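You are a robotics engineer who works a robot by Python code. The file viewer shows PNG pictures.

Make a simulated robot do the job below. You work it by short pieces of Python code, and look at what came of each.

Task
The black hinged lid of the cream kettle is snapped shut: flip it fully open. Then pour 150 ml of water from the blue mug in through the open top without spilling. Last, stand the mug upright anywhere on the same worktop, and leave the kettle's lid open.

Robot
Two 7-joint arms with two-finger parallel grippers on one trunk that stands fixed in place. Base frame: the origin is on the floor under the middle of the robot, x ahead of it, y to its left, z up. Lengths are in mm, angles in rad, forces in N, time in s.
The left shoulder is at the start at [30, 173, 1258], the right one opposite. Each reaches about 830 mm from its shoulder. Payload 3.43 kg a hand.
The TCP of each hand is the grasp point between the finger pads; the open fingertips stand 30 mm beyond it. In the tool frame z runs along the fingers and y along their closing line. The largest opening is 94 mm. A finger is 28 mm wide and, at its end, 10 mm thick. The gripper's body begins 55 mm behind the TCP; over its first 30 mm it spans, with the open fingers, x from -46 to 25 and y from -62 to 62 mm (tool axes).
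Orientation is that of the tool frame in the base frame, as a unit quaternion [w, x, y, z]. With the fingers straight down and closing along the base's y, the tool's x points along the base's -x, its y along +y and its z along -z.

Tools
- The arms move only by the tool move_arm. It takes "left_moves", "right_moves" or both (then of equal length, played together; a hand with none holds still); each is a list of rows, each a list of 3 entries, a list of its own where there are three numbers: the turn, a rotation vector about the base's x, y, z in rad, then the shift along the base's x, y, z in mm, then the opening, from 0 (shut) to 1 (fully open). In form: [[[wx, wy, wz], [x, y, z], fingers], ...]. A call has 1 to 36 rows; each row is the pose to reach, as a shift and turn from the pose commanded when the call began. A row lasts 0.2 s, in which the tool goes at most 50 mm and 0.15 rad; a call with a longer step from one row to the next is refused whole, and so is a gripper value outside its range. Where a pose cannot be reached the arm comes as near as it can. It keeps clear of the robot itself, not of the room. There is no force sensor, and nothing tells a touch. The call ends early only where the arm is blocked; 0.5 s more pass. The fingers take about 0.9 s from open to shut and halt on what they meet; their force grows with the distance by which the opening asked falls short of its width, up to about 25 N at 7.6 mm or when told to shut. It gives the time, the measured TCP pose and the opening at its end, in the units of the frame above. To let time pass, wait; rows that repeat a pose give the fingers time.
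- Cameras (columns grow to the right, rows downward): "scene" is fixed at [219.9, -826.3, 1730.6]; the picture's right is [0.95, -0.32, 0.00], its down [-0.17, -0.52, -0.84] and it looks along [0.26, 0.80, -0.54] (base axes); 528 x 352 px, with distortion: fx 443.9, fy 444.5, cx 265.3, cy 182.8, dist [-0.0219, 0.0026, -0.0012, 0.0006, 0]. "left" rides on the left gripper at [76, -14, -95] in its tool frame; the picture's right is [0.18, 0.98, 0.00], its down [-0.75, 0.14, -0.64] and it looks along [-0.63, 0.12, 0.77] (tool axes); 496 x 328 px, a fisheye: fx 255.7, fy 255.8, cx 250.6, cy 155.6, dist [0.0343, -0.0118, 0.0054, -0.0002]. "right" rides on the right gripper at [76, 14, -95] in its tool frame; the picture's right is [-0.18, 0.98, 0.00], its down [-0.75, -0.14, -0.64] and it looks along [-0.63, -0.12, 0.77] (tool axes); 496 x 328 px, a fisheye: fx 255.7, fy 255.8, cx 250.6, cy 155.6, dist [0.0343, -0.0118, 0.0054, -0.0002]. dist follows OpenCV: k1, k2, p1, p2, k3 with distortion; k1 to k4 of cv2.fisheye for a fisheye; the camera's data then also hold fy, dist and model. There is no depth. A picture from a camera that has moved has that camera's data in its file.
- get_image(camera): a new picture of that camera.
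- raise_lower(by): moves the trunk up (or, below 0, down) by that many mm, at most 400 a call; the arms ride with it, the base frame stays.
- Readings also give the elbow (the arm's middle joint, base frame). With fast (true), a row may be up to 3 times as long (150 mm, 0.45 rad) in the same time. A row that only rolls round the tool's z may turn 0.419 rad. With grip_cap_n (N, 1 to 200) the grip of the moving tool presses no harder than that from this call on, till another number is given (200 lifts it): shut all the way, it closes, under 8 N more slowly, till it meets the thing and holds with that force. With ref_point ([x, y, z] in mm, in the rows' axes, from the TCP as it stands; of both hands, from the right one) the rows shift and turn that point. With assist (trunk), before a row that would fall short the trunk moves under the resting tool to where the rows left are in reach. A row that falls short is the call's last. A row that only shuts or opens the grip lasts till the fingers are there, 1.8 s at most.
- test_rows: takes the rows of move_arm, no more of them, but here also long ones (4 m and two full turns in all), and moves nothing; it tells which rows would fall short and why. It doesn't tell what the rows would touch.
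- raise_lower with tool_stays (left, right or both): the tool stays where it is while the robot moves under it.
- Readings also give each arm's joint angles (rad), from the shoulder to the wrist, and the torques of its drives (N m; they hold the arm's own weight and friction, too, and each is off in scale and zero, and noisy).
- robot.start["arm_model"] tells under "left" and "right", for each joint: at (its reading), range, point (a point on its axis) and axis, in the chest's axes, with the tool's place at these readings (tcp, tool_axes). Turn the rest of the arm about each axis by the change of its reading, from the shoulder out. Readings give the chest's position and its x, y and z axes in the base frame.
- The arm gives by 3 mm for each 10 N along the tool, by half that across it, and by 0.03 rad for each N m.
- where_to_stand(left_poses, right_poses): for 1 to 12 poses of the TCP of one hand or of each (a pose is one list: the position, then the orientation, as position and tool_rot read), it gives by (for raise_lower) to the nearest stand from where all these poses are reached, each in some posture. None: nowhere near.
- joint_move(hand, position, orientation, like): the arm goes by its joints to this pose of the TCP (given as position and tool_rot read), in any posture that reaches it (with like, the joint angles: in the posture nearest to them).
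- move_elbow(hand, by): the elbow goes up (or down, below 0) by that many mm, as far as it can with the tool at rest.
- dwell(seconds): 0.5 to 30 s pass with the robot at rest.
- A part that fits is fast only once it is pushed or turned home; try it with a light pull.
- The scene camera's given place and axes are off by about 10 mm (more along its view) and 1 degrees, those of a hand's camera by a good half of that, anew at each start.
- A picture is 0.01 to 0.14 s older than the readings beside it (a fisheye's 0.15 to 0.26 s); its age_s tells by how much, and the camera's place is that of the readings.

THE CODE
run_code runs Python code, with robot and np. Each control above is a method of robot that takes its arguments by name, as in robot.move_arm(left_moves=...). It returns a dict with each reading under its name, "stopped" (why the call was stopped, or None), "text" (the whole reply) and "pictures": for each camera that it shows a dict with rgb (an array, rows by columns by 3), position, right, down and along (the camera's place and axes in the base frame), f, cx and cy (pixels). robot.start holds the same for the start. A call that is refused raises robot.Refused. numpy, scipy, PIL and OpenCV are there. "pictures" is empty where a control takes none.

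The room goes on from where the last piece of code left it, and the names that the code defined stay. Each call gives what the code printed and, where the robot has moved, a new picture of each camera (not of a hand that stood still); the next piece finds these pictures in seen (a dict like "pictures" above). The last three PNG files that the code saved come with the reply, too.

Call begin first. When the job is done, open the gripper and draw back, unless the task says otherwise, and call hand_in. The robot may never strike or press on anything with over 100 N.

Request:
begin()

```text
The code runs in /workdir/runs/start0.
clock: 0.0
left_position: [347.9, 252.0, 1393.3]
left_tool_rot: [0.0, 0.0, 1.0, 0.0]
left_grip_width: 93.9
left_joint angles: [-0.038, -0.042, 0.091, 1.655, -0.342, 1.576, 0.136]
left_joint torques: [-1.56, -6.78, 2.2, -4.95, 0.0, 0.01, -0.04]
left_elbow: [54.8, 280.5, 1563.6]
right_position: [356.7, -69.0, 1417.1]
right_tool_rot: [0.0, 0.0, 1.0, 0.0]
right_grip_width: 94.2
right_joint angles: [-0.567, 0.188, 0.037, 1.511, -0.293, 1.644, 0.613]
right_joint torques: [-2.76, -7.28, 1.98, -5.6, 0.0, 0.01, 0.03]
right_elbow: [110.0, -233.6, 1562.9]
trunk travel left (down, up): [-375.0, 35.0]
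chest position: [-0.1, -0.8, 1258.5]
chest axes: [[1.0, 0.0, 0.0], [0.0, 1.0, 0.0], [0.0, 0.0, 1.0]]
at 0 s; pictures: scene, right, left
```

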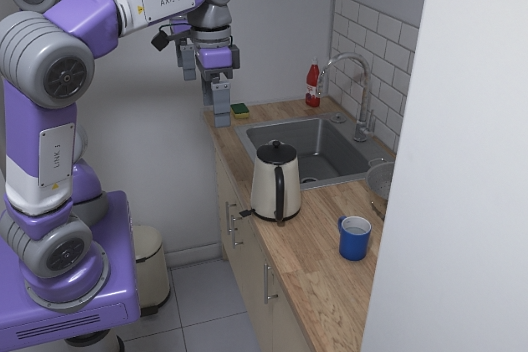

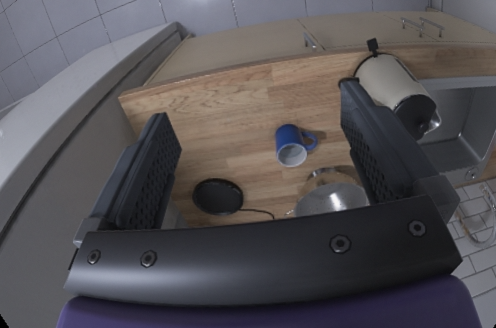

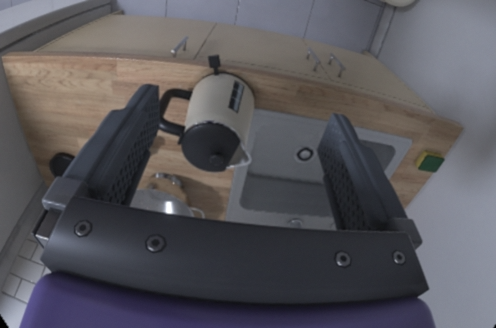

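```python
import numpy as np, cv2
from PIL import Image
print(robot.start.keys())
for k,v in robot.start['pictures'].items():
    print(k,{a:(b if a!='rgb' else b.shape) for a,b in v.items()})
print(robot.start['arm_model'])
def save(img,name,s=3,crop=None):
    if crop is not None:
        x0,y0,x1,y1=crop; img=img[y0:y1,x0:x1]
    im=cv2.resize(np.ascontiguousarray(img),None,fx=s,fy=s,interpolation=cv2.INTER_CUBIC)
    Image.fromarray(im).save(name)
P=robot.start['pictures']
save(P['scene']['rgb'],'a.png',6,(210,110,410,290))
save(P['left']['rgb'],'b.png',3)
save(P['right']['rgb'],'c.png',3)
```

```text
dict_keys(['stopped', 'text', 'clock', 'left_position', 'left_tool_rot', 'left_grip_width', 'left_joint angles', 'left_joint torques', 'left_elbow', 'right_position', 'right_tool_rot', 'right_grip_width', 'right_joint angles', 'right_joint torques', 'right_elbow', 'trunk travel left (down, up)', 'chest position', 'chest axes', 'pictures', 'arm_model'])
scene {'position': array([ 219.9, -826.3, 1730.6]), 'right': array([ 0.949 , -0.3152,  0.    ]), 'down': array([-0.1712, -0.5155, -0.8396]), 'along': array([ 0.2646,  0.7968, -0.5432]), 'f': 443.9, 'cx': 265.3, 'cy': 182.8, 'fy': 444.5, 'dist': array([-0.0219,  0.0026, -0.0012,  0.0006,  0.    ]), 'model': 'radial', 'age_s': 0.051, 'rgb': (352, 528, 3)}
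right {'position': array([ 279.9,  -54.8, 1512.6]), 'right': array([1.838e-01, 9.830e-01, 2.000e-04]), 'down': array([ 0.7528, -0.1408,  0.643 ]), 'along': array([ 0.6321, -0.118 , -0.7659]), 'f': 255.7, 'cx': 250.6, 'cy': 155.6, 'fy': 255.8, 'dist': array([ 0.0343, -0.0118,  0.0054, -0.0002]), 'model': 'fisheye', 'age_s': 0.179, 'rgb': (328, 496, 3)}
left {'position': array([ 271.4,  238.5, 1489.4]), 'right': array([-0.1832,  0.983 , -0.0011]), 'down': array([0.7529, 0.1411, 0.6429]), 'along': array([ 0.6322,  0.1169, -0.766 ]), 'f': 255.7, 'cx': 250.6, 'cy': 155.6, 'fy': 255.8, 'dist': array([ 0.0343, -0.0118,  0.0054, -0.0002]), 'model': 'fisheye', 'age_s': 0.232, 'rgb': (328, 496, 3)}
{'left': {'at': [-0.0391, -0.04206, 0.09163, 1.65387, -0.34278, 1.57603, 0.13648], 'range': [[-2.25147, 2.25147], [-1.46608, 2.05949], [-2.56563, 2.56563], [0.03491, 2.56563], [-2.86234, 2.86234], [-2.00713, 2.00713], [-3.00197, 3.00197]], 'point': [[30.0, 119.2, -148.5], [30.0, 173.4, 0.0], [25.9, 206.7, 90.7], [51.6, 280.6, 305.4], [147.4, 279.4, 339.4], [347.9, 251.9, 340.6], [347.9, 251.8, 270.6]], 'axis': [[0.0, 0.3429, 0.9394], [0.0391, 0.9387, -0.3426], [0.0421, -0.3441, -0.938], [0.1303, 0.9327, -0.3364], [-0.9907, 0.1363, -0.0059], [0.1363, 0.9907, -0.0003], [-0.0007, 0.0004, 1.0]], 'slides': [False, False, False, False, False, False, False], 'tcp': [348.0, 251.8, 135.6], 'tool_axes': [[-1.0, 0.0002, -0.0007], [0.0002, 1.0, -0.0004], [0.0007, -0.0004, -1.0]]}, 'right': {'at': [-0.56688, 0.1885, 0.03648, 1.51093, -0.29356, 1.6434, 0.61244], 'range': [[-2.25147, 2.25147], [-1.46608, 2.05949], [-2.56563, 2.56563], [0.03491, 2.56563], [-2.86234, 2.86234], [-2.00713, 2.00713], [-3.00197, 3.00197]], 'point': [[30.0, -119.2, -148.5], [30.0, -173.4, 0.0], [45.3, -196.9, 92.6], [109.7,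 -230.7, 309.2], [191.3, -186.0, 350.0], [356.5, -70.0, 364.7], [356.5, -70.0, 294.7]], 'axis': [[0.0, 0.3429, -0.9394], [-0.5371, 0.7924, 0.2893], [0.1581, -0.2423, 0.9573], [-0.567, 0.7714, 0.2889], [0.8164, 0.5728, 0.0727], [-0.5744, 0.8186, 0.0003], [-0.0001, 0.0003, -1.0]], 'slides': [False, False, False, False, False, False, False], 'tcp': [356.5, -70.0, 159.7], 'tool_axes': [[-1.0, 0.0006, 0.0001], [0.0006, 1.0, 0.0003], [-0.0001, 0.0003, -1.0]]}}
at 0 s; pictures: a.png, b.png, c.png
```

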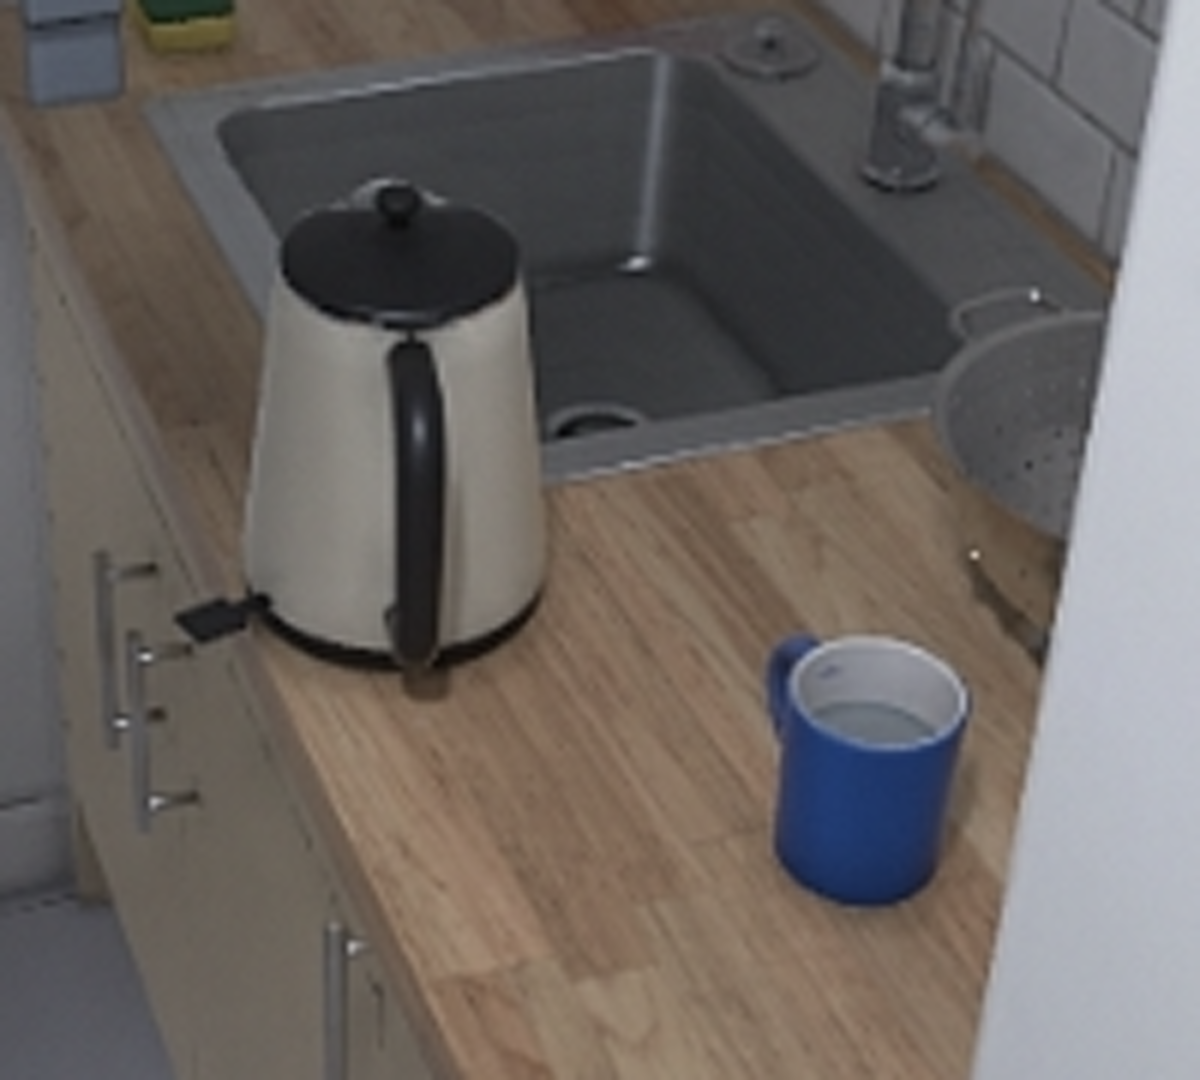

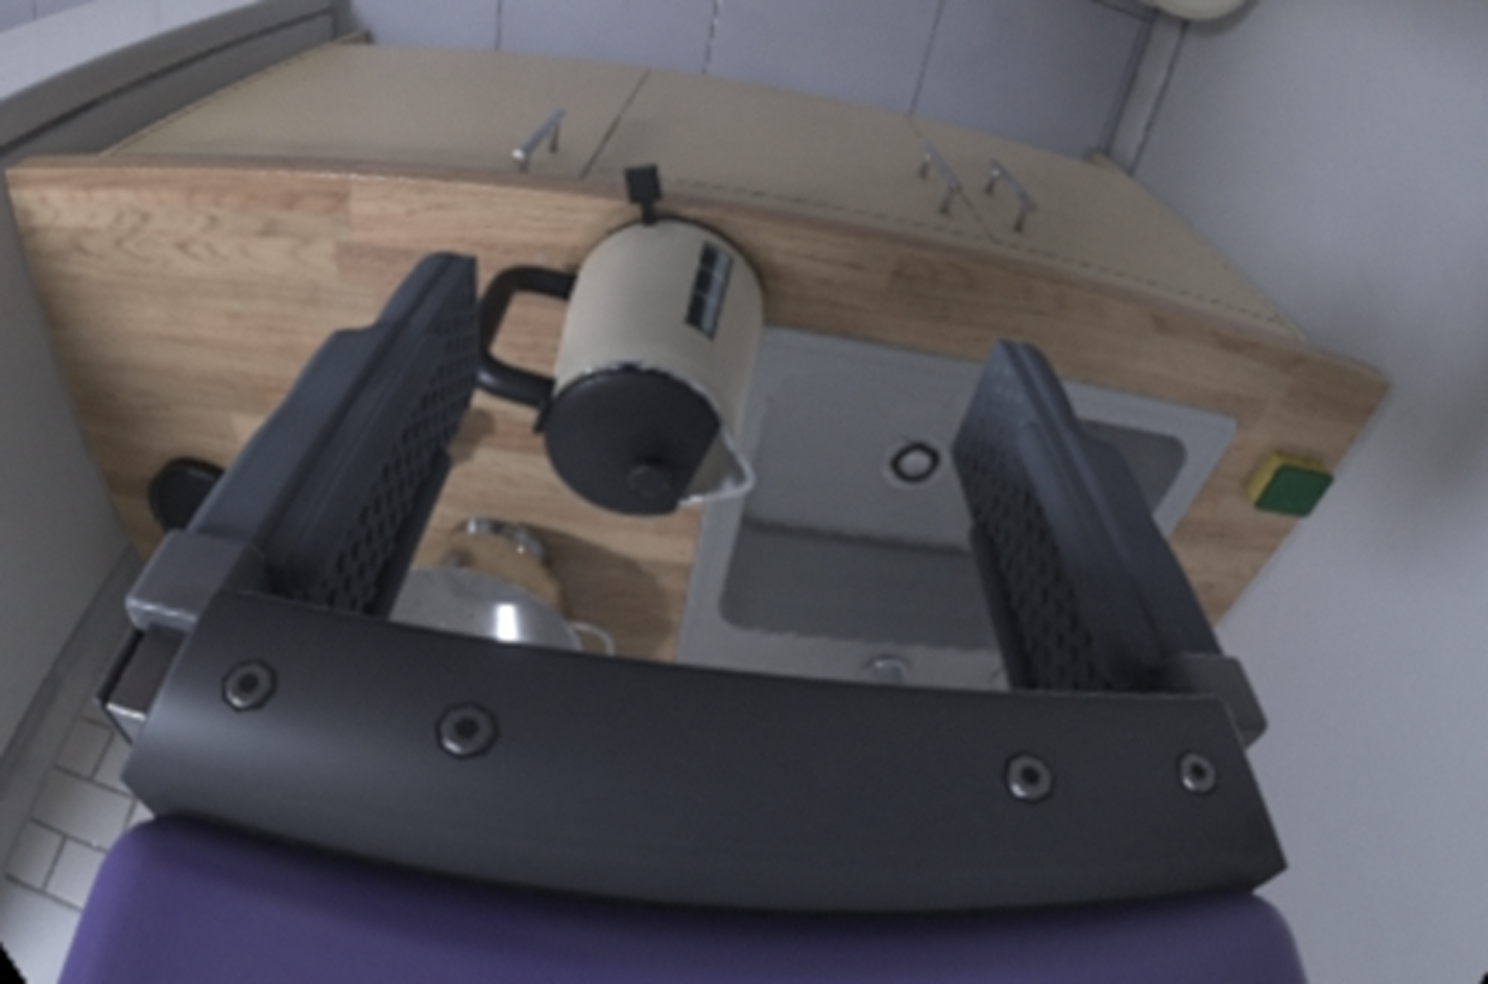

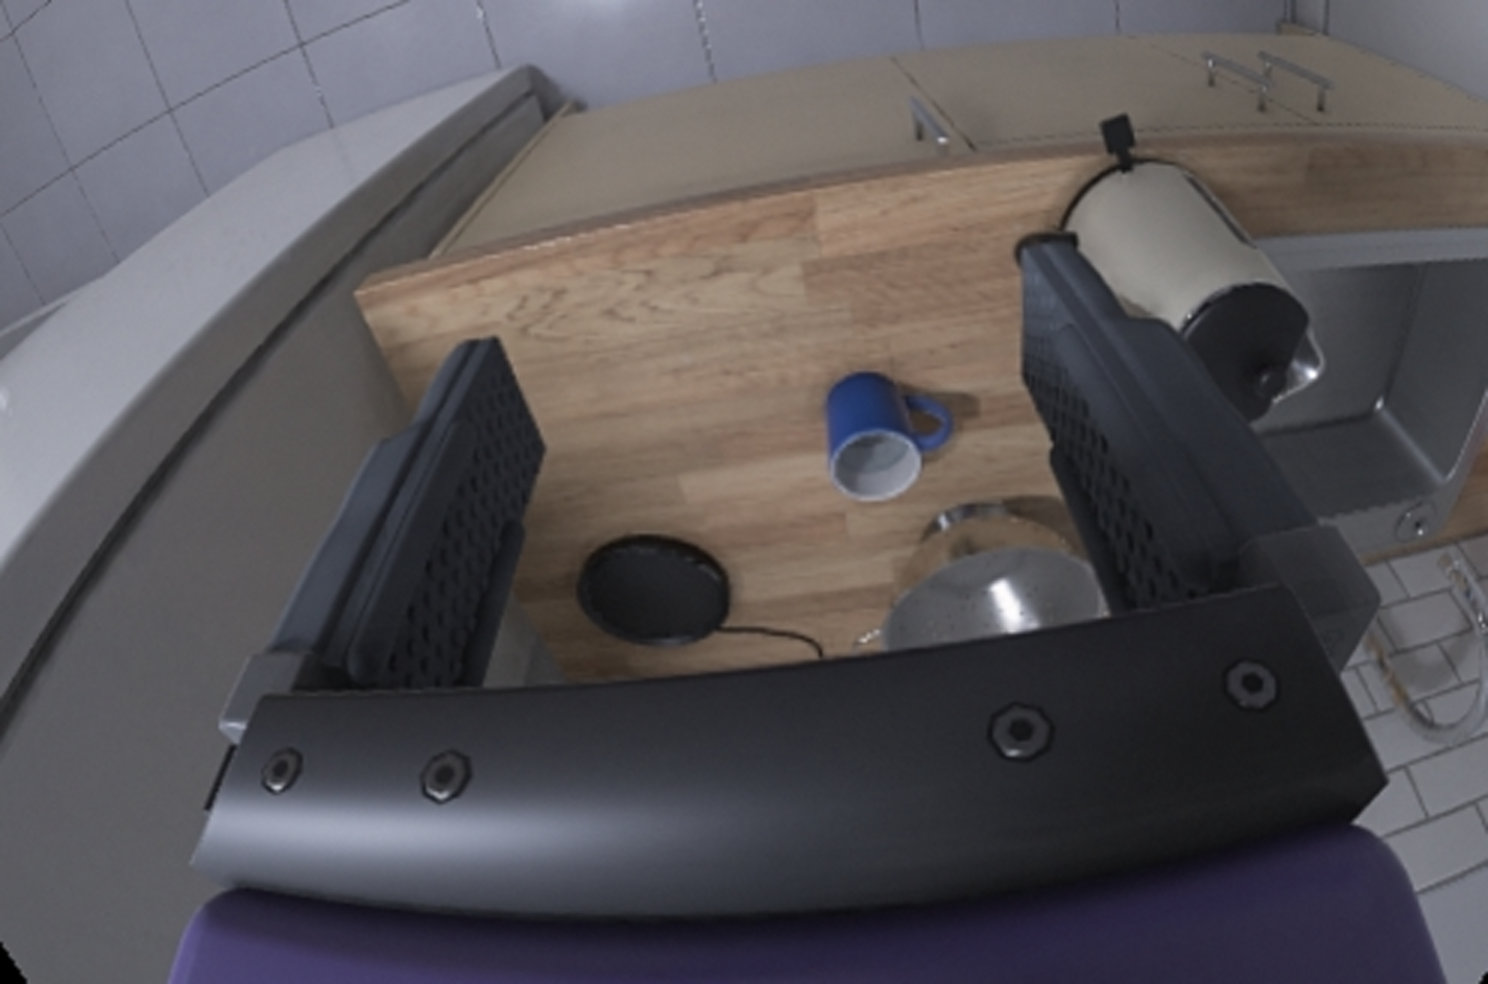

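```python
from scipy.spatial.transform import Rotation as Rot
from scipy.optimize import least_squares
def Kof(c): return np.array([[c['f'],0,c['cx']],[0,c['fy'],c['cy']],[0,0,1.]])
def Rof(c): return np.array([c['right'],c['down'],c['along']],float)
def ray(c,u,v):
    p=np.array([[[u,v]]],float)
    if c['model']=='fisheye':
        x=(u-c['cx'])/c['f'];y=(v-c['cy'])/c['fy'];rd=np.hypot(x,y);k=c['dist'];th=rd
        for _ in range(20):
            t2=th*th
            th-=(th*(1+k[0]*t2+k[1]*t2**2+k[2]*t2**3+k[3]*t2**4)-rd)/(1+3*k[0]*t2+5*k[1]*t2**2+7*k[2]*t2**3+9*k[3]*t2**4)
        d=np.array([np.sin(th)*x/max(rd,1e-9),np.sin(th)*y/max(rd,1e-9),np.cos(th)])
    else:
        n=cv2.undistortPoints(p,Kof(c),np.array(c['dist']))[0,0]; d=np.array([n[0],n[1],1.])
    d=Rof(c).T@d
    return np.array(c['position'],float),d/np.linalg.norm(d)
def proj(c,Pw):
    Pw=np.atleast_2d(np.array(Pw,float)); q=(Pw-c['position'])@Rof(c).T
    if c['model']=='fisheye':
        r=np.hypot(q[:,0],q[:,1]);th=np.arctan2(r,q[:,2]);k=c['dist'];t2=th*th
        rd=th*(1+k[0]*t2+k[1]*t2**2+k[2]*t2**3+k[3]*t2**4)
        return np.c_[c['cx']+c['f']*rd*q[:,0]/np.maximum(r,1e-9),c['cy']+c['fy']*rd*q[:,1]/np.maximum(r,1e-9)]
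    return cv2.projectPoints(q,np.zeros(3),np.zeros(3),Kof(c),np.array(c['dist']))[0][:,0]
def tri(obs):
    A=np.zeros((3,3));b=np.zeros(3)
    for c,u,v in obs:
        o,d=ray(c,u,v);M=np.eye(3)-np.outer(d,d);A+=M;b+=M@o
    p=np.linalg.solve(A,b)
    return p.round(1),[np.round(proj(c,p)[0]-[u,v],1) for c,u,v in obs]
def onz(c,u,v,z):
    o,d=ray(c,u,v);return (o+d*(z-o[2])/d[2]).round(1)
def px(u,v,s=3,o=(0,0)): return ((u+.5)/s-.5+o[0],(v+.5)/s-.5+o[1])
S0,L0,R0=P['scene'],P['left'],P['right']
sc=lambda u,v:px(u,v,6,(210,110))
print('knob',tri([(S0,*sc(398,203)),(L0,*px(648,480)),(R0,*px(1268,382))]))
print('switch',tri([(S0,*sc(212,620)),(L0,*px(643,184)),(R0,*px(1117,134))]))
print('mug rim',tri([(S0,*sc(880,692)),(R0,*px(875,465))]))
print('spout',tri([(S0,*sc(385,180)),(L0,*px(752,484)),(R0,*px(1322,368))]))
print('corner',tri([(L0,*px(8,170)),(R0,*px(355,292))]))
print('hinge',tri([(S0,*sc(410,322)),(L0,*px(545,415))]))
```

```text
knob (array([ 592.3,  236.9, 1132.6]), [array([-4.2,  1. ]), array([2.9, 2.3]), array([-4.2,  4.1])])
switch (array([478. , 195.9, 939.9]), [array([-5.7,  1.3]), array([1.2, 3.4]), array([-2.4,  4.2])])
mug rim (array([733.1, -26.6, 995.8]), [array([-2. ,  2.1]), array([0.7, 2.8])])
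spout (array([ 607.9,  305.8, 1106.9]), [array([-4.7,  1.4]), array([2.7, 3. ]), array([-4.2,  4.3])])
corner (array([ 490.3, -458.8,  933.2]), [array([ 0. , -0.5]), array([0.2, 0.5])])
hinge (array([ 577.6,  160.4, 1108.8]), [array([-2.2,  2.1]), array([-0.3,  4.4])])
at 0 s; pictures: none, as the robot has not moved
```

```python
def q2R(q): return Rot.from_quat([q[1],q[2],q[3],q[0]])
def R2q(R): q=R.as_quat(); return [float(q[3]),float(q[0]),float(q[1]),float(q[2])]
last=dict(robot.start)
cmd={h:[np.array(last[h+'_position'],float),q2R(last[h+'_tool_rot']),1.0] for h in('left','right')}
def upd(r):
    for k,v in r.items():
        if k!='pictures': last[k]=v
    return r
def meas(h): return np.array(last[h+'_position'],float),q2R(last[h+'_tool_rot'])
def resync(h): cmd[h][0],cmd[h][1]=meas(h)
def status(hs=('left','right')):
    for h in hs:
        p,R=meas(h)
        print(h,'p',p,'err',(p-cmd[h][0]).round(1),'rerr',((R*cmd[h][1].inv()).as_rotvec()).round(3),'grip',last[h+'_grip_width'],'q',last[h+'_joint angles'],'elb',last[h+'_elbow'])
    print('chest',last['chest position'],'t',last['clock'],'stopped',last.get('stopped'))
def path(h,p=None,R=None,g=None,v=30,w=0.1,n=None,ease=True,frm=None):
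    p0,R0_,g0=frm if frm is not None else cmd[h]
    p=p0 if p is None else np.array(p,float); R=R0_ if R is None else R; g=g0 if g is None else g
    rv=(R*R0_.inv()).as_rotvec()
    if n is None: n=int(max(1,np.ceil(max(np.linalg.norm(p-p0)/v,np.linalg.norm(rv)/w)*(1.5 if ease else 1))))
    out=[]
    for i in range(1,n+1):
        s=i/n
        if ease: s=3*s*s-2*s**3
        out.append((p0+s*(p-p0),Rot.from_rotvec(rv*s)*R0_,g))
    return out
def torows(h,poses):
    p0,R0_,_=cmd[h]
    return [[[float(x) for x in (R*R0_.inv()).as_rotvec()],[float(x) for x in (p-p0)],float(g)] for p,R,g in poses]
def play(left=None,right=None,**kw):
    d={h:list(x) for h,x in(('left',left),('right',right)) if x}
    n=max(len(x) for x in d.values())
    for h in d: d[h]+= [d[h][-1]]*(n-len(d[h]))
    for i in range(0,n,36):
        r=upd(robot.move_arm(**{h+'_moves':torows(h,x[i:i+36]) for h,x in d.items()},**kw))
        for h,x in d.items(): cmd[h]=list(x[i:i+36][-1])
        if r['stopped']:
            print('STOPPED',r['stopped']); print(r['text'])
            for h in d: resync(h)
            break
    return r
def test(left=None,right=None):
    d={h:list(x) for h,x in(('left',left),('right',right)) if x}
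    for h in d:
        x=d[h]
        if len(x)>36: x=[x[i] for i in np.linspace(0,len(x)-1,36).astype(int)]
        print(h,robot.test_rows(**{h+'_moves':torows(h,x)})['text'])
def frame(z,x):
    z=np.array(z,float);z/=np.linalg.norm(z);x=np.array(x,float);x=x-z*(x@z);x/=np.linalg.norm(x)
    return Rot.from_matrix(np.c_[x,np.cross(z,x),z])
views=[]
def snap(cam,tag=''):
    r=upd(robot.get_image(camera=cam)); c=dict(r['pictures'][cam]); c['cam']=cam; c['tag']=tag
    if cam!='scene': c['tool']=meas(cam)
    views.append(c); return c
for k in('scene','left','right'):
    c=dict(P[k]);c['cam']=k;c['tag']='start'
    if k!='scene': c['tool']=meas(k)
    views.append(c)
Rdown=q2R([0,0,1,0])
ry=lambda a:Rot.from_euler('y',a,degrees=True); rx=lambda a:Rot.from_euler('x',a,degrees=True); rz=lambda a:Rot.from_euler('z',a,degrees=True)
pl=path('left',[480,245,1290],Rdown); pr=path('right',[560,-60,1220],Rdown)
test(pl,pr)
r=play(pl,pr); status(); print(r['text'], r['pictures'].keys())
a=snap('left');b=snap('right')
save(a['rgb'],'a.png',3);save(b['rgb'],'b.png',3)
```

```text
left every row is in reach
right every row is in reach
left p [ 480.3  246.4 1289.6] err [ 0.3  1.4 -0.4] rerr [0. 0. 0.] grip 93.9 q [0.005, 0.38, 0.049, 1.438, -0.377, 1.353, 0.127] elb [182.0, 269.4, 1529.7]
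right p [ 560.4  -61.5 1219.8] err [ 0.4 -1.5 -0.2] rerr [0.    0.002 0.   ] grip 94.2 q [-0.319, 0.838, -0.042, 1.093, -0.312, 1.328, 0.384] elb [282.4, -162.8, 1467.1]
chest [-0.1, -0.8, 1258.5] t 3.4 stopped None
clock: 3.4
left_position: [480.3, 246.4, 1289.6]
left_tool_rot: [0.0, 0.0, 1.0, 0.0]
left_grip_width: 93.9
left_joint angles: [0.005, 0.38, 0.049, 1.438, -0.377, 1.353, 0.127]
left_joint torques: [-3.55, -12.77, 2.2, -5.28, 0.01, 0.04, -0.06]
left_elbow: [182.0, 269.4, 1529.7]
right_position: [560.4, -61.5, 1219.8]
right_tool_rot: [-0.001, 0.0, 1.0, 0.0]
right_grip_width: 94.2
right_joint angles: [-0.319, 0.838, -0.042, 1.093, -0.312, 1.328, 0.384]
right_joint torques: [-5.45, -16.34, 1.65, -5.54, -0.05, -0.09, -0.02]
right_elbow: [282.4, -162.8, 1467.1]
left joints allow a turn about the tool's z of: [3.316, -3.84]
right joints allow a turn about the tool's z of: [3.142, -3.665]
trunk travel left (down, up): [-375.0, 35.0]
chest position: [-0.1, -0.8, 1258.5]
chest axes: [[1.0, 0.0, 0.0], [0.0, 1.0, 0.0], [0.0, 0.0, 1.0]] dict_keys([])
at 3 s; pictures: scene, right, left, a.png, b.png
```

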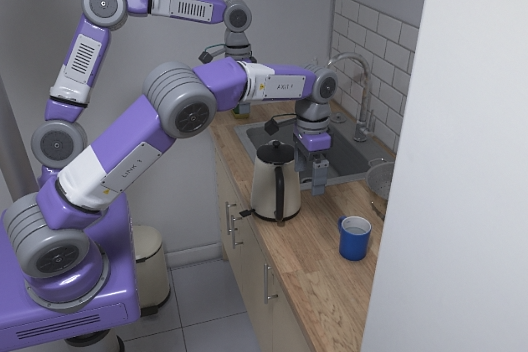

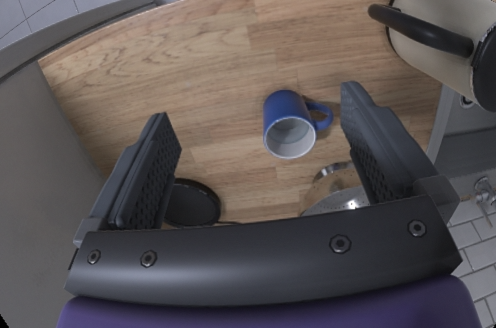

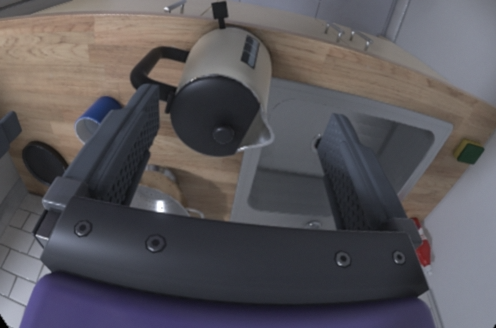

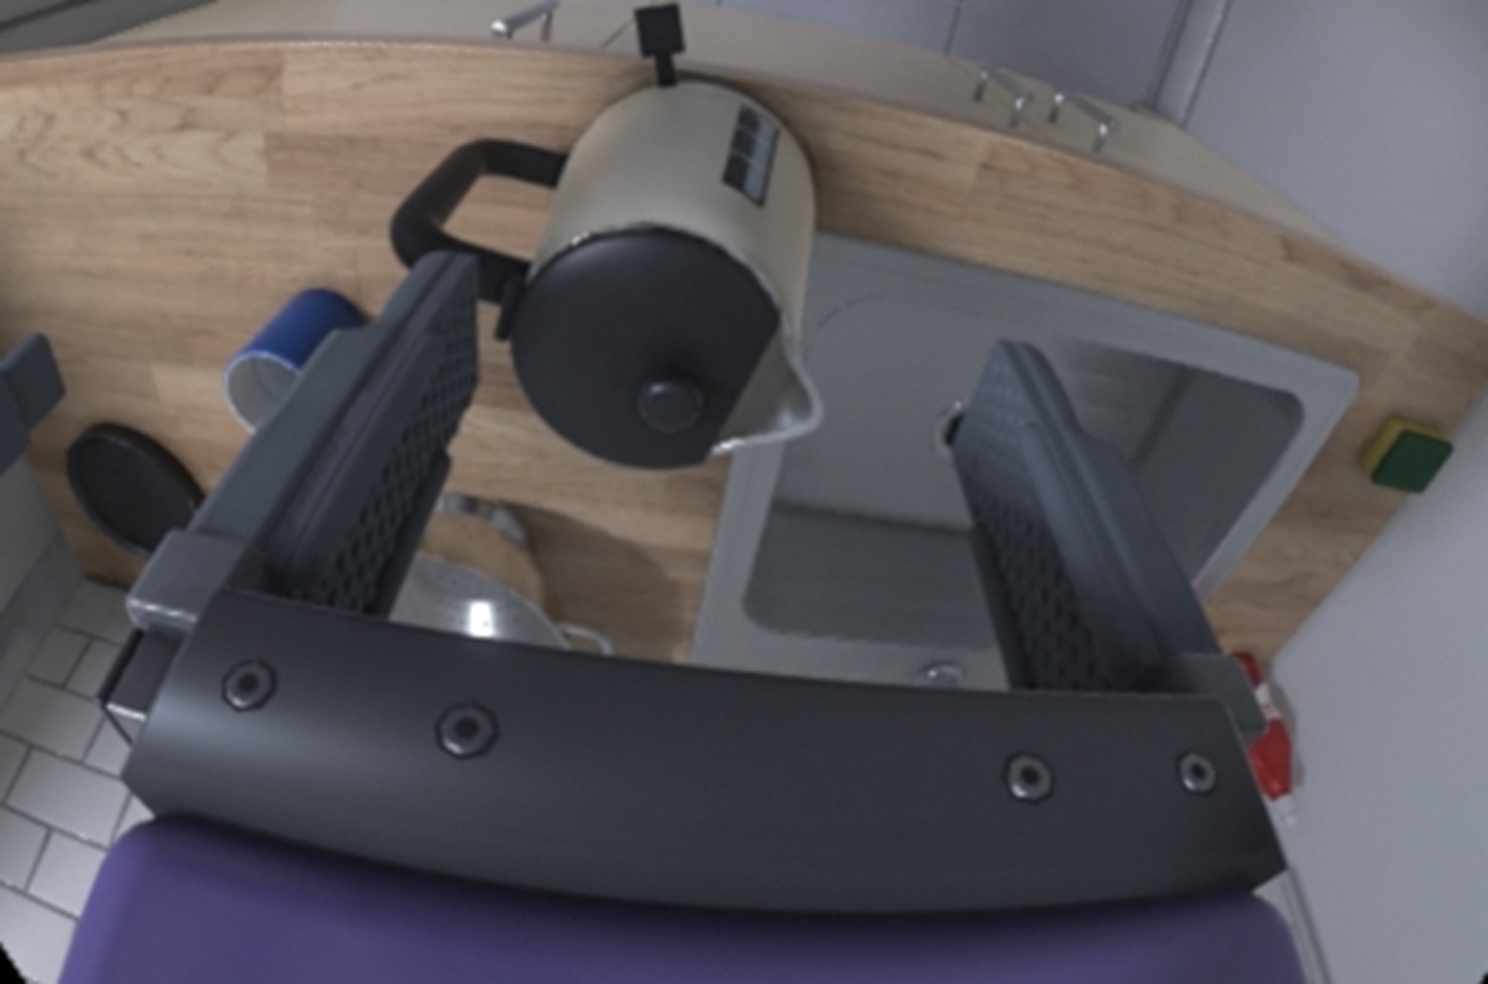

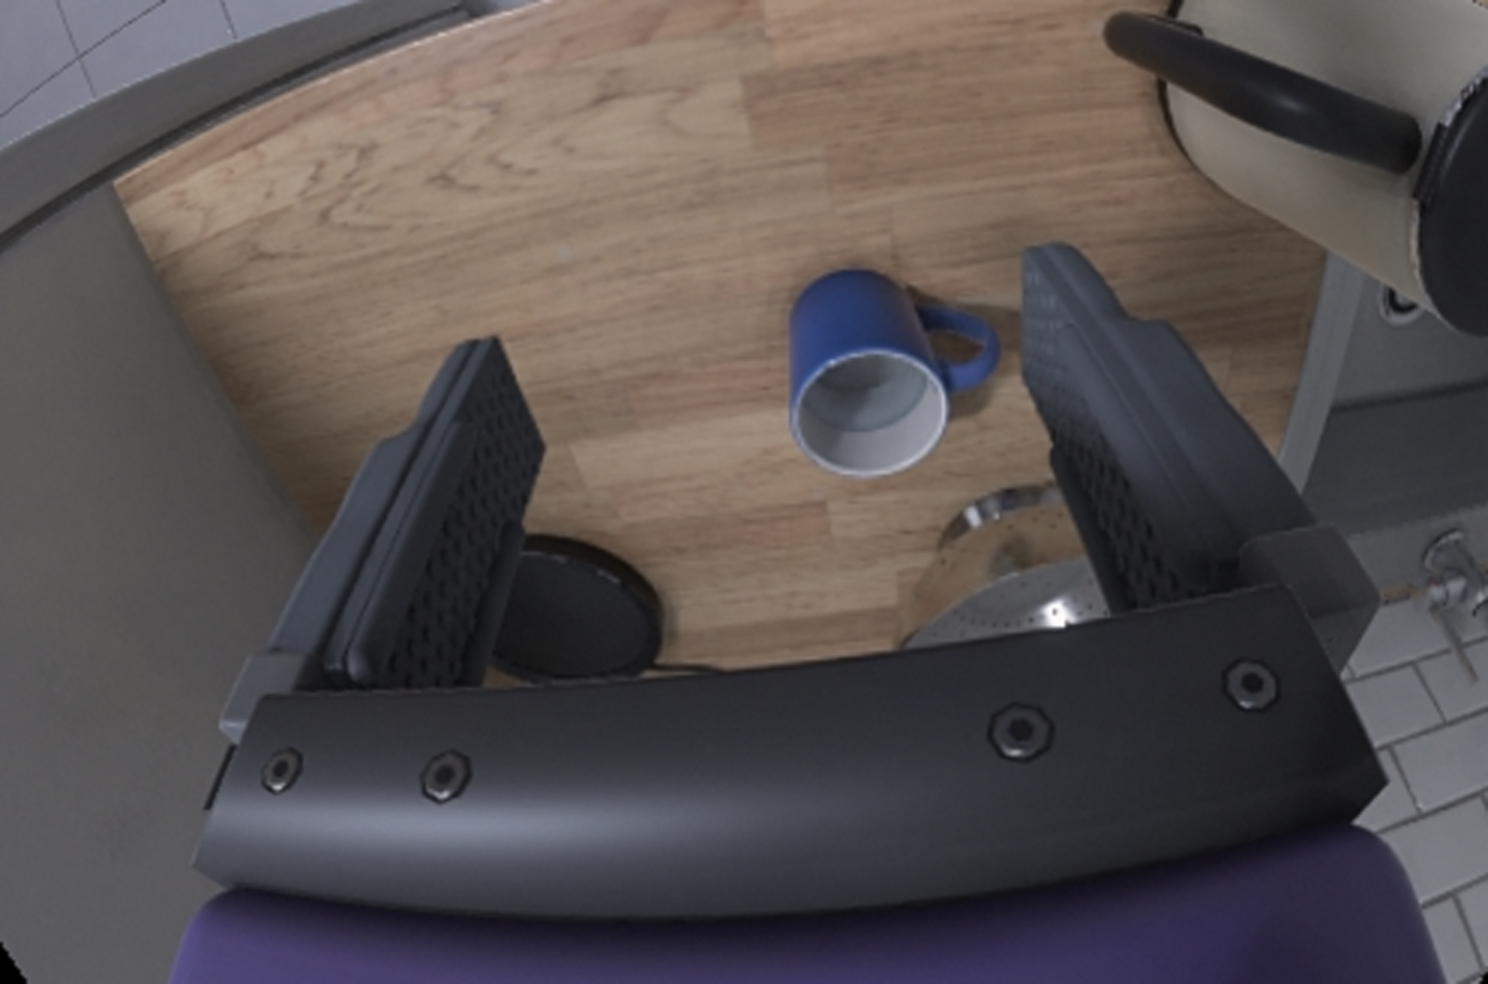

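```python
AM=robot.start['arm_model']
def fk(h,q,chest=None,pts=False):
    m=AM[h]; chest=np.array(last['chest position'] if chest is None else chest,float)
    Rm=np.eye(3);t=np.zeros(3);PP=[]
    for i in range(7):
        a=np.array(m['axis'][i],float);a/=np.linalg.norm(a);p=np.array(m['point'][i],float)
        PP.append(Rm@p+t+chest)
        Ri=cv2.Rodrigues(a*(q[i]-m['at'][i]))[0]
        t=t+Rm@(p-Ri@p);Rm=Rm@Ri
    p=Rm@np.array(m['tcp'])+t+chest;R=Rm@np.array(m['tool_axes']).T
    return (p,R,np.array(PP)) if pts else (p,R)
def ik(h,p,R,q0,chest=None,reg=0.5,mar=0.05):
    rg=np.array(AM[h]['range']);Rm=R.as_matrix();q0=np.array(q0,float)
    def f(q):
        pp,RR=fk(h,q,chest)
        return np.r_[pp-p,300*cv2.Rodrigues(RR@Rm.T)[0].ravel(),reg*(q-q0)]
    s=least_squares(f,np.clip(q0,rg[:,0]+mar+1e-3,rg[:,1]-mar-1e-3),bounds=(rg[:,0]+mar,rg[:,1]-mar),max_nfev=60)
    return s.x,np.linalg.norm(s.fun[:6])
for h in('left','right'):
    print(fk(h,last[h+'_joint angles'])[0],last[h+'_position'])
# calibration views
seq=[(([520,260,1240],rz(-35)*Rdown),([620,-60,1170],rz(30)*ry(-10)*Rdown)),
     (([540,330,1240],rz(-80)*Rdown),([640,-130,1170],rz(70)*ry(-10)*Rdown)),
     (([540,230,1230],rz(20)*ry(10)*Rdown),([640,-40,1130],rz(-20)*ry(-5)*Rdown))]
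for i,(l,r_) in enumerate(seq):
    pl=path('left',*l);pr=path('right',*r_);test(pl,pr)
    play(pl,pr);status()
    a=snap('left','cal');b=snap('right','cal')
    save(np.hstack([a['rgb'],b['rgb']]),'abc'[i]+'.png',2)
```

```text
[ 479.7558532   244.75865144 1291.16770984] [480.3, 246.4, 1289.6]
[ 559.48588026  -61.81725381 1219.91869611] [560.4, -61.5, 1219.8]
left every row is in reach
right every row is in reach
left p [ 519.5  260.4 1239.7] err [-0.5  0.4 -0.3] rerr [-0.004  0.001 -0.   ] grip 93.9 q [0.122, 0.539, 0.131, 1.333, -0.429, 1.297, -0.499] elb [226.3, 279.0, 1494.8]
right p [ 619.5  -61.9 1169.2] err [-0.5 -1.9 -0.8] rerr [-0.002  0.004  0.002] grip 94.2 q [-0.19, 0.967, 0.075, 0.993, -0.391, 1.126, -0.161] elb [308.3, -171.5, 1422.5]
chest [0.1, -0.7, 1258.5] t 5.7 stopped None
left every row is in reach
right every row is in reach
left p [ 540.2  329.2 1239.8] err [ 0.2 -0.8 -0.2] rerr [-0.002  0.001 -0.003] grip 93.9 q [0.297, 0.637, 0.251, 1.1, -0.503, 1.408, -1.419] elb [241.3, 307.9, 1463.5]
right p [ 640.5 -130.5 1169.8] err [ 0.5 -0.5 -0.2] rerr [ 0.002 -0.     0.004] grip 94.2 q [0.0, 1.084, 0.246, 0.674, -0.414, 1.375, -1.042] elb [332.1, -208.1, 1374.3]
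chest [-0.2, -0.7, 1258.5] t 8.4 stopped None
left every row is in reach
right every row is in reach
left p [ 540.6  229.5 1230.1] err [ 0.6 -0.5  0.1] rerr [-0.005 -0.003  0.001] grip 93.9 q [-0.023, 0.745, -0.066, 1.03, -0.243, 1.525, 0.377] elb [273.3, 242.9, 1459.0]
right p [ 639.1  -40.5 1130.2] err [-0.9 -0.5  0.2] rerr [-0.001 -0.002 -0.003] grip 94.2 q [-0.291, 1.248, -0.115, 0.595, -0.288, 1.325, 0.665] elb [335.6, -114.9, 1353.5]
chest [-0.1, -0.9, 1258.5] t 14.1 stopped None
at 14 s; pictures: scene, right, left, a.png, b.png, c.png
```

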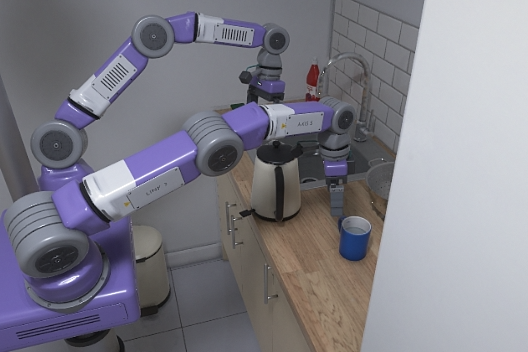

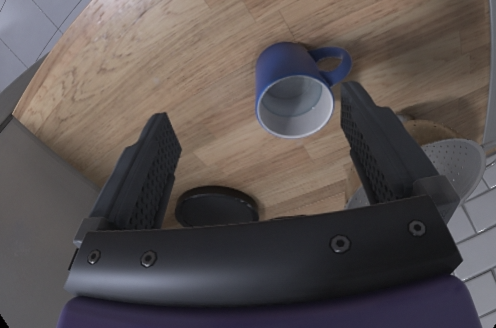

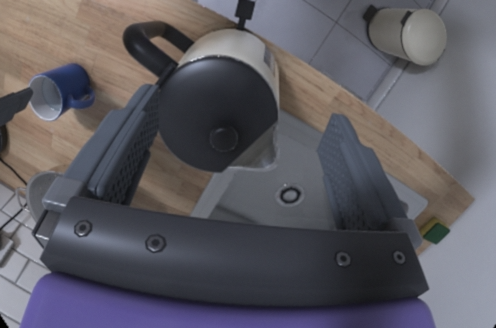

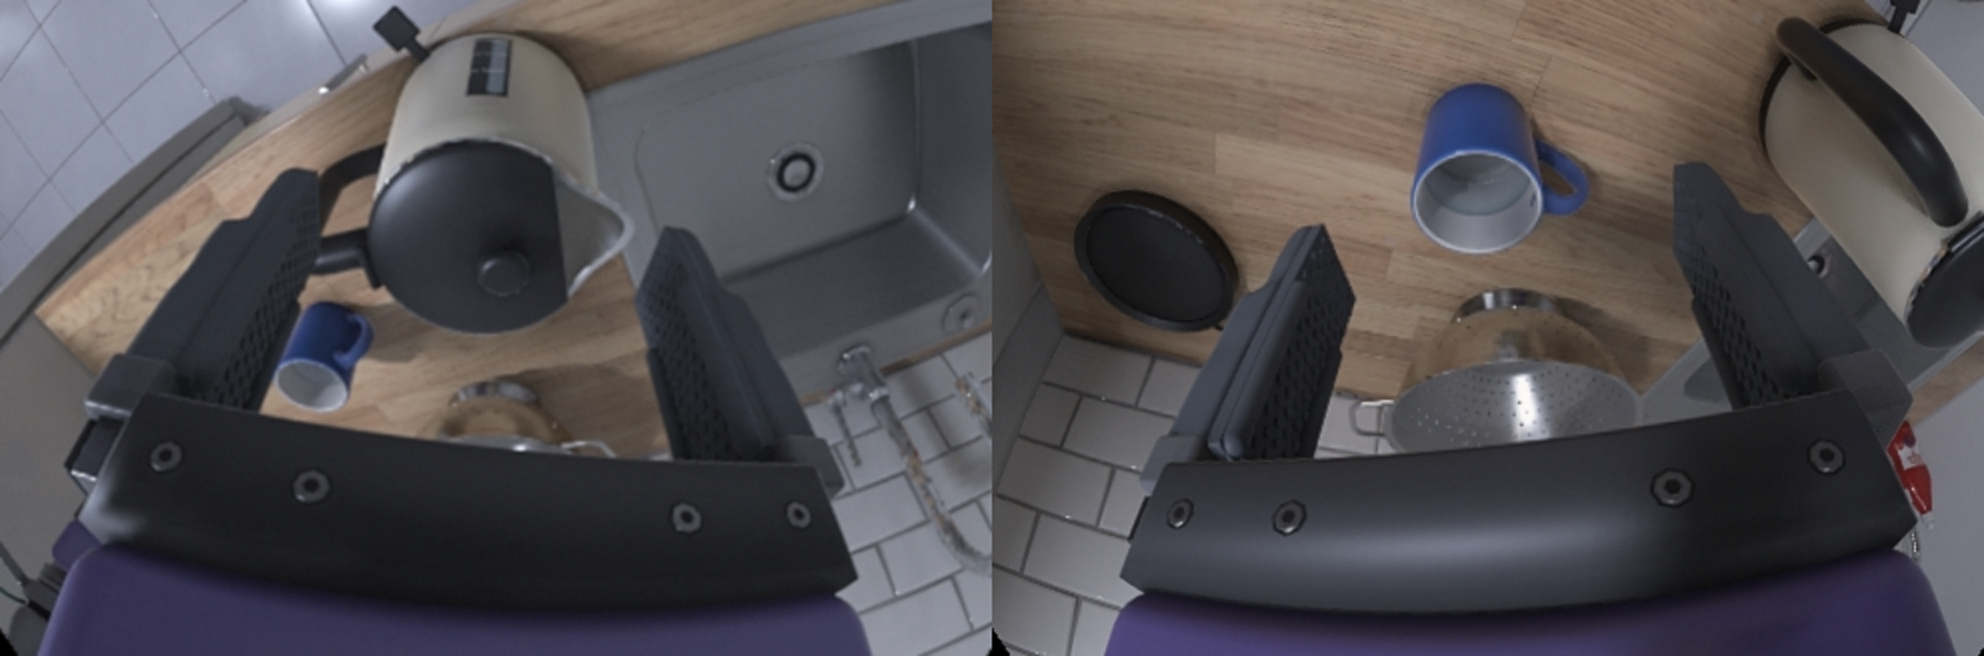

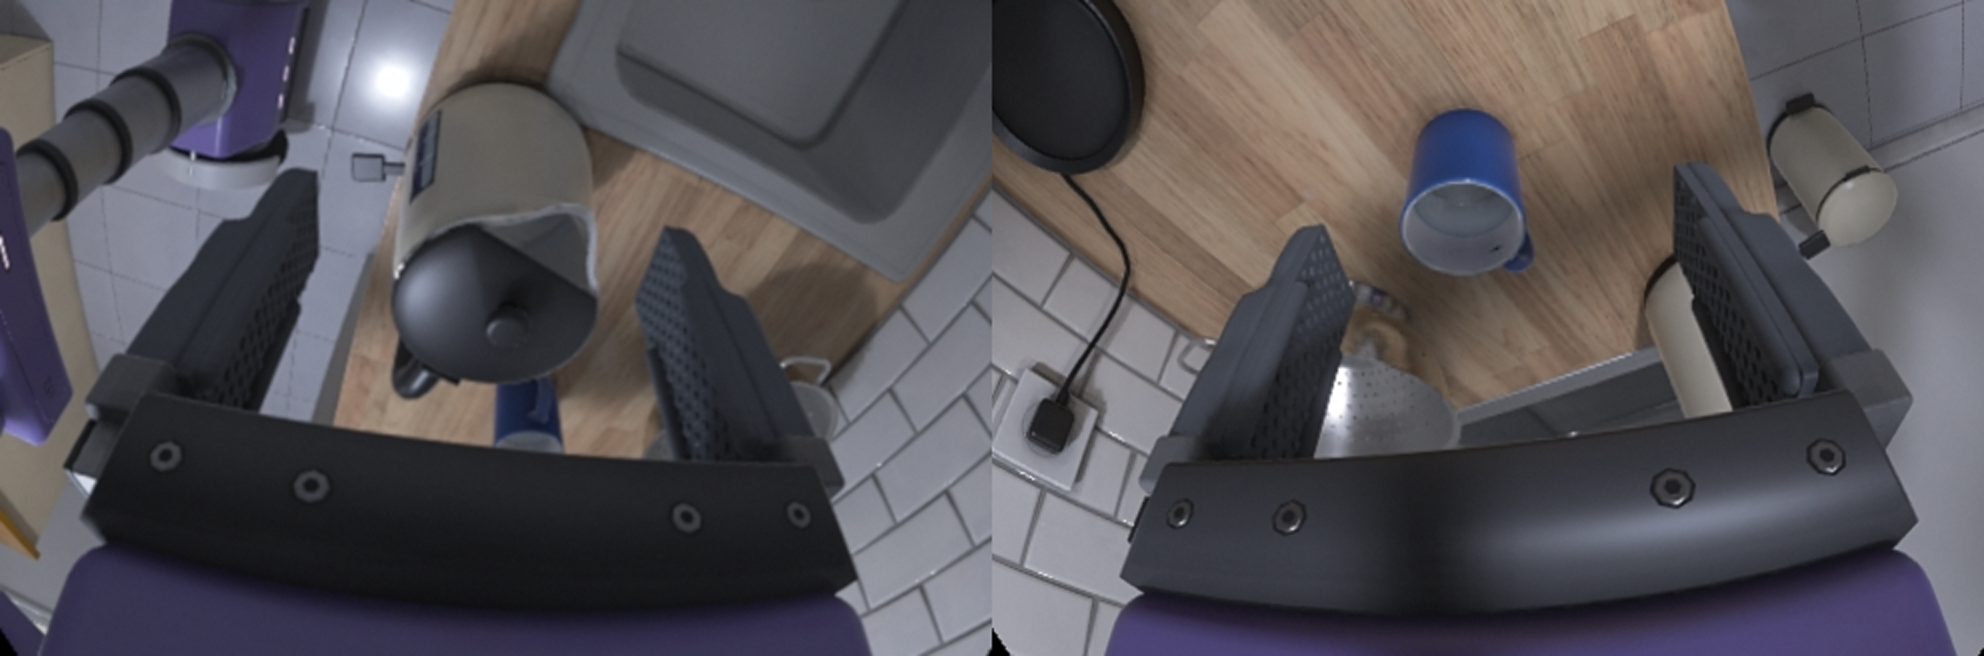

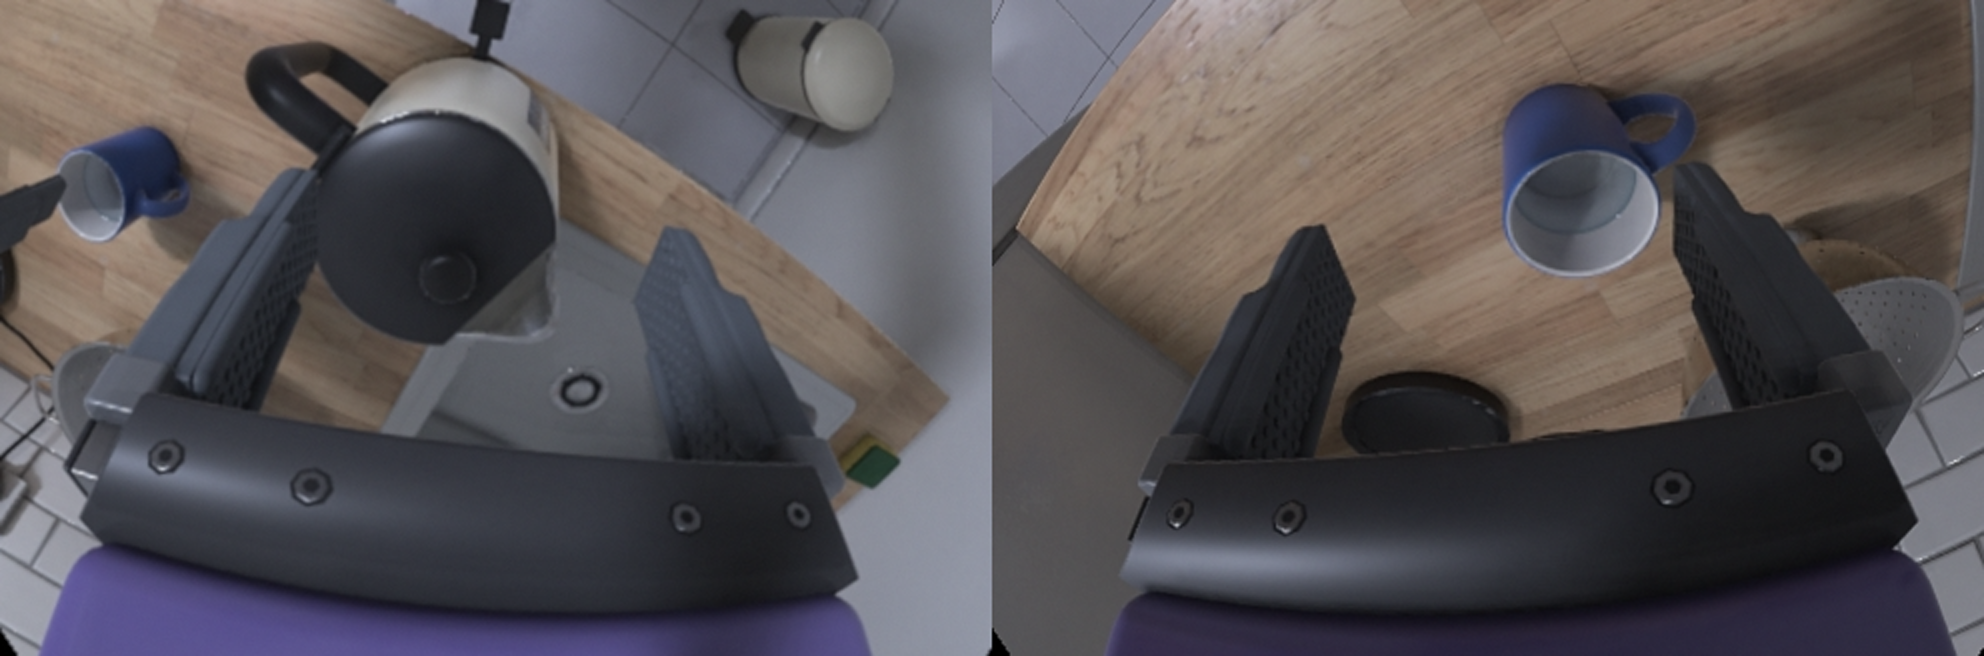

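```python
cal={k:np.zeros(6) for k in('left','right','scene')}
def cc(c,cl=None,extra=None):
    x=(cal if cl is None else cl)[c['cam']]
    if extra is not None: x=x+extra
    elif 'dx' in c: x=x+c['dx']
    R=Rof(c); U,_,Vt=np.linalg.svd(R); R=U@Vt
    d=dict(c); d['position']=np.array(c['position'],float)+R.T@x[:3]
    R2=cv2.Rodrigues(np.array(x[3:]))[0]@R
    d['right'],d['down'],d['along']=R2; return d
def rect(c,z,x0=450,x1=1100,y0=-480,y1=420,res=1.0):
    X,Y=np.meshgrid(np.arange(x0,x1,res),np.arange(y0,y1,res),indexing='ij')
    Pw=np.c_[X.ravel(),Y.ravel(),np.full(X.size,z)]
    uv=proj2(c,Pw).reshape(X.shape+(2,)).astype(np.float32)
    return cv2.remap(np.ascontiguousarray(c['rgb']),uv[...,0],uv[...,1],cv2.INTER_CUBIC)
def proj2(c,Pw):
    if c['model']=='fisheye': return proj(c,Pw)
    q=(np.atleast_2d(Pw)-c['position'])@Rof(c).T;x=q[:,0]/q[:,2];y=q[:,1]/q[:,2];k1,k2,p1,p2,k3=c['dist'];r2=x*x+y*y
    f=1+k1*r2+k2*r2**2+k3*r2**3
    return np.c_[c['cx']+c['f']*(x*f+2*p1*x*y+p2*(r2+2*x*x)),c['cy']+c['fy']*(y*f+p1*(r2+2*y*y)+2*p2*x*y)]
def rays(c,uv):
    uv=np.atleast_2d(np.array(uv,float))
    if c['model']=='fisheye':
        x=(uv[:,0]-c['cx'])/c['f'];y=(uv[:,1]-c['cy'])/c['fy'];rd=np.maximum(np.hypot(x,y),1e-9);k=c['dist'];th=rd.copy()
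        for _ in range(6):
            t2=th*th
            th-=(th*(1+k[0]*t2+k[1]*t2**2+k[2]*t2**3+k[3]*t2**4)-rd)/(1+3*k[0]*t2+5*k[1]*t2**2+7*k[2]*t2**3+9*k[3]*t2**4)
        d=np.c_[np.sin(th)*x/rd,np.sin(th)*y/rd,np.cos(th)]
    else:
        n=cv2.undistortPoints(uv[:,None,:],Kof(c),np.array(c['dist']))[:,0]; d=np.c_[n,np.ones(len(n))]
    d=d@Rof(c); return d/np.linalg.norm(d,axis=1)[:,None]
def onzs(c,uv,z):
    d=rays(c,uv);o=c['position'];return o+d*((z-o[2])/d[:,2])[:,None]
ZT=905.
ims=[rect(cc(c),ZT) for c in views]
print(len(views),[c['cam'] for c in views])
Image.fromarray(np.vstack([np.hstack([cv2.resize(ims[i],None,fx=.6,fy=.6) for i in row]) for row in([0,1,2],[4,6,8],[10,3,9])])).save('a.png')
```

```text
11 ['scene', 'left', 'right', 'left', 'right', 'left', 'right', 'left', 'right', 'left', 'right']
at 14 s; pictures: a.png
```

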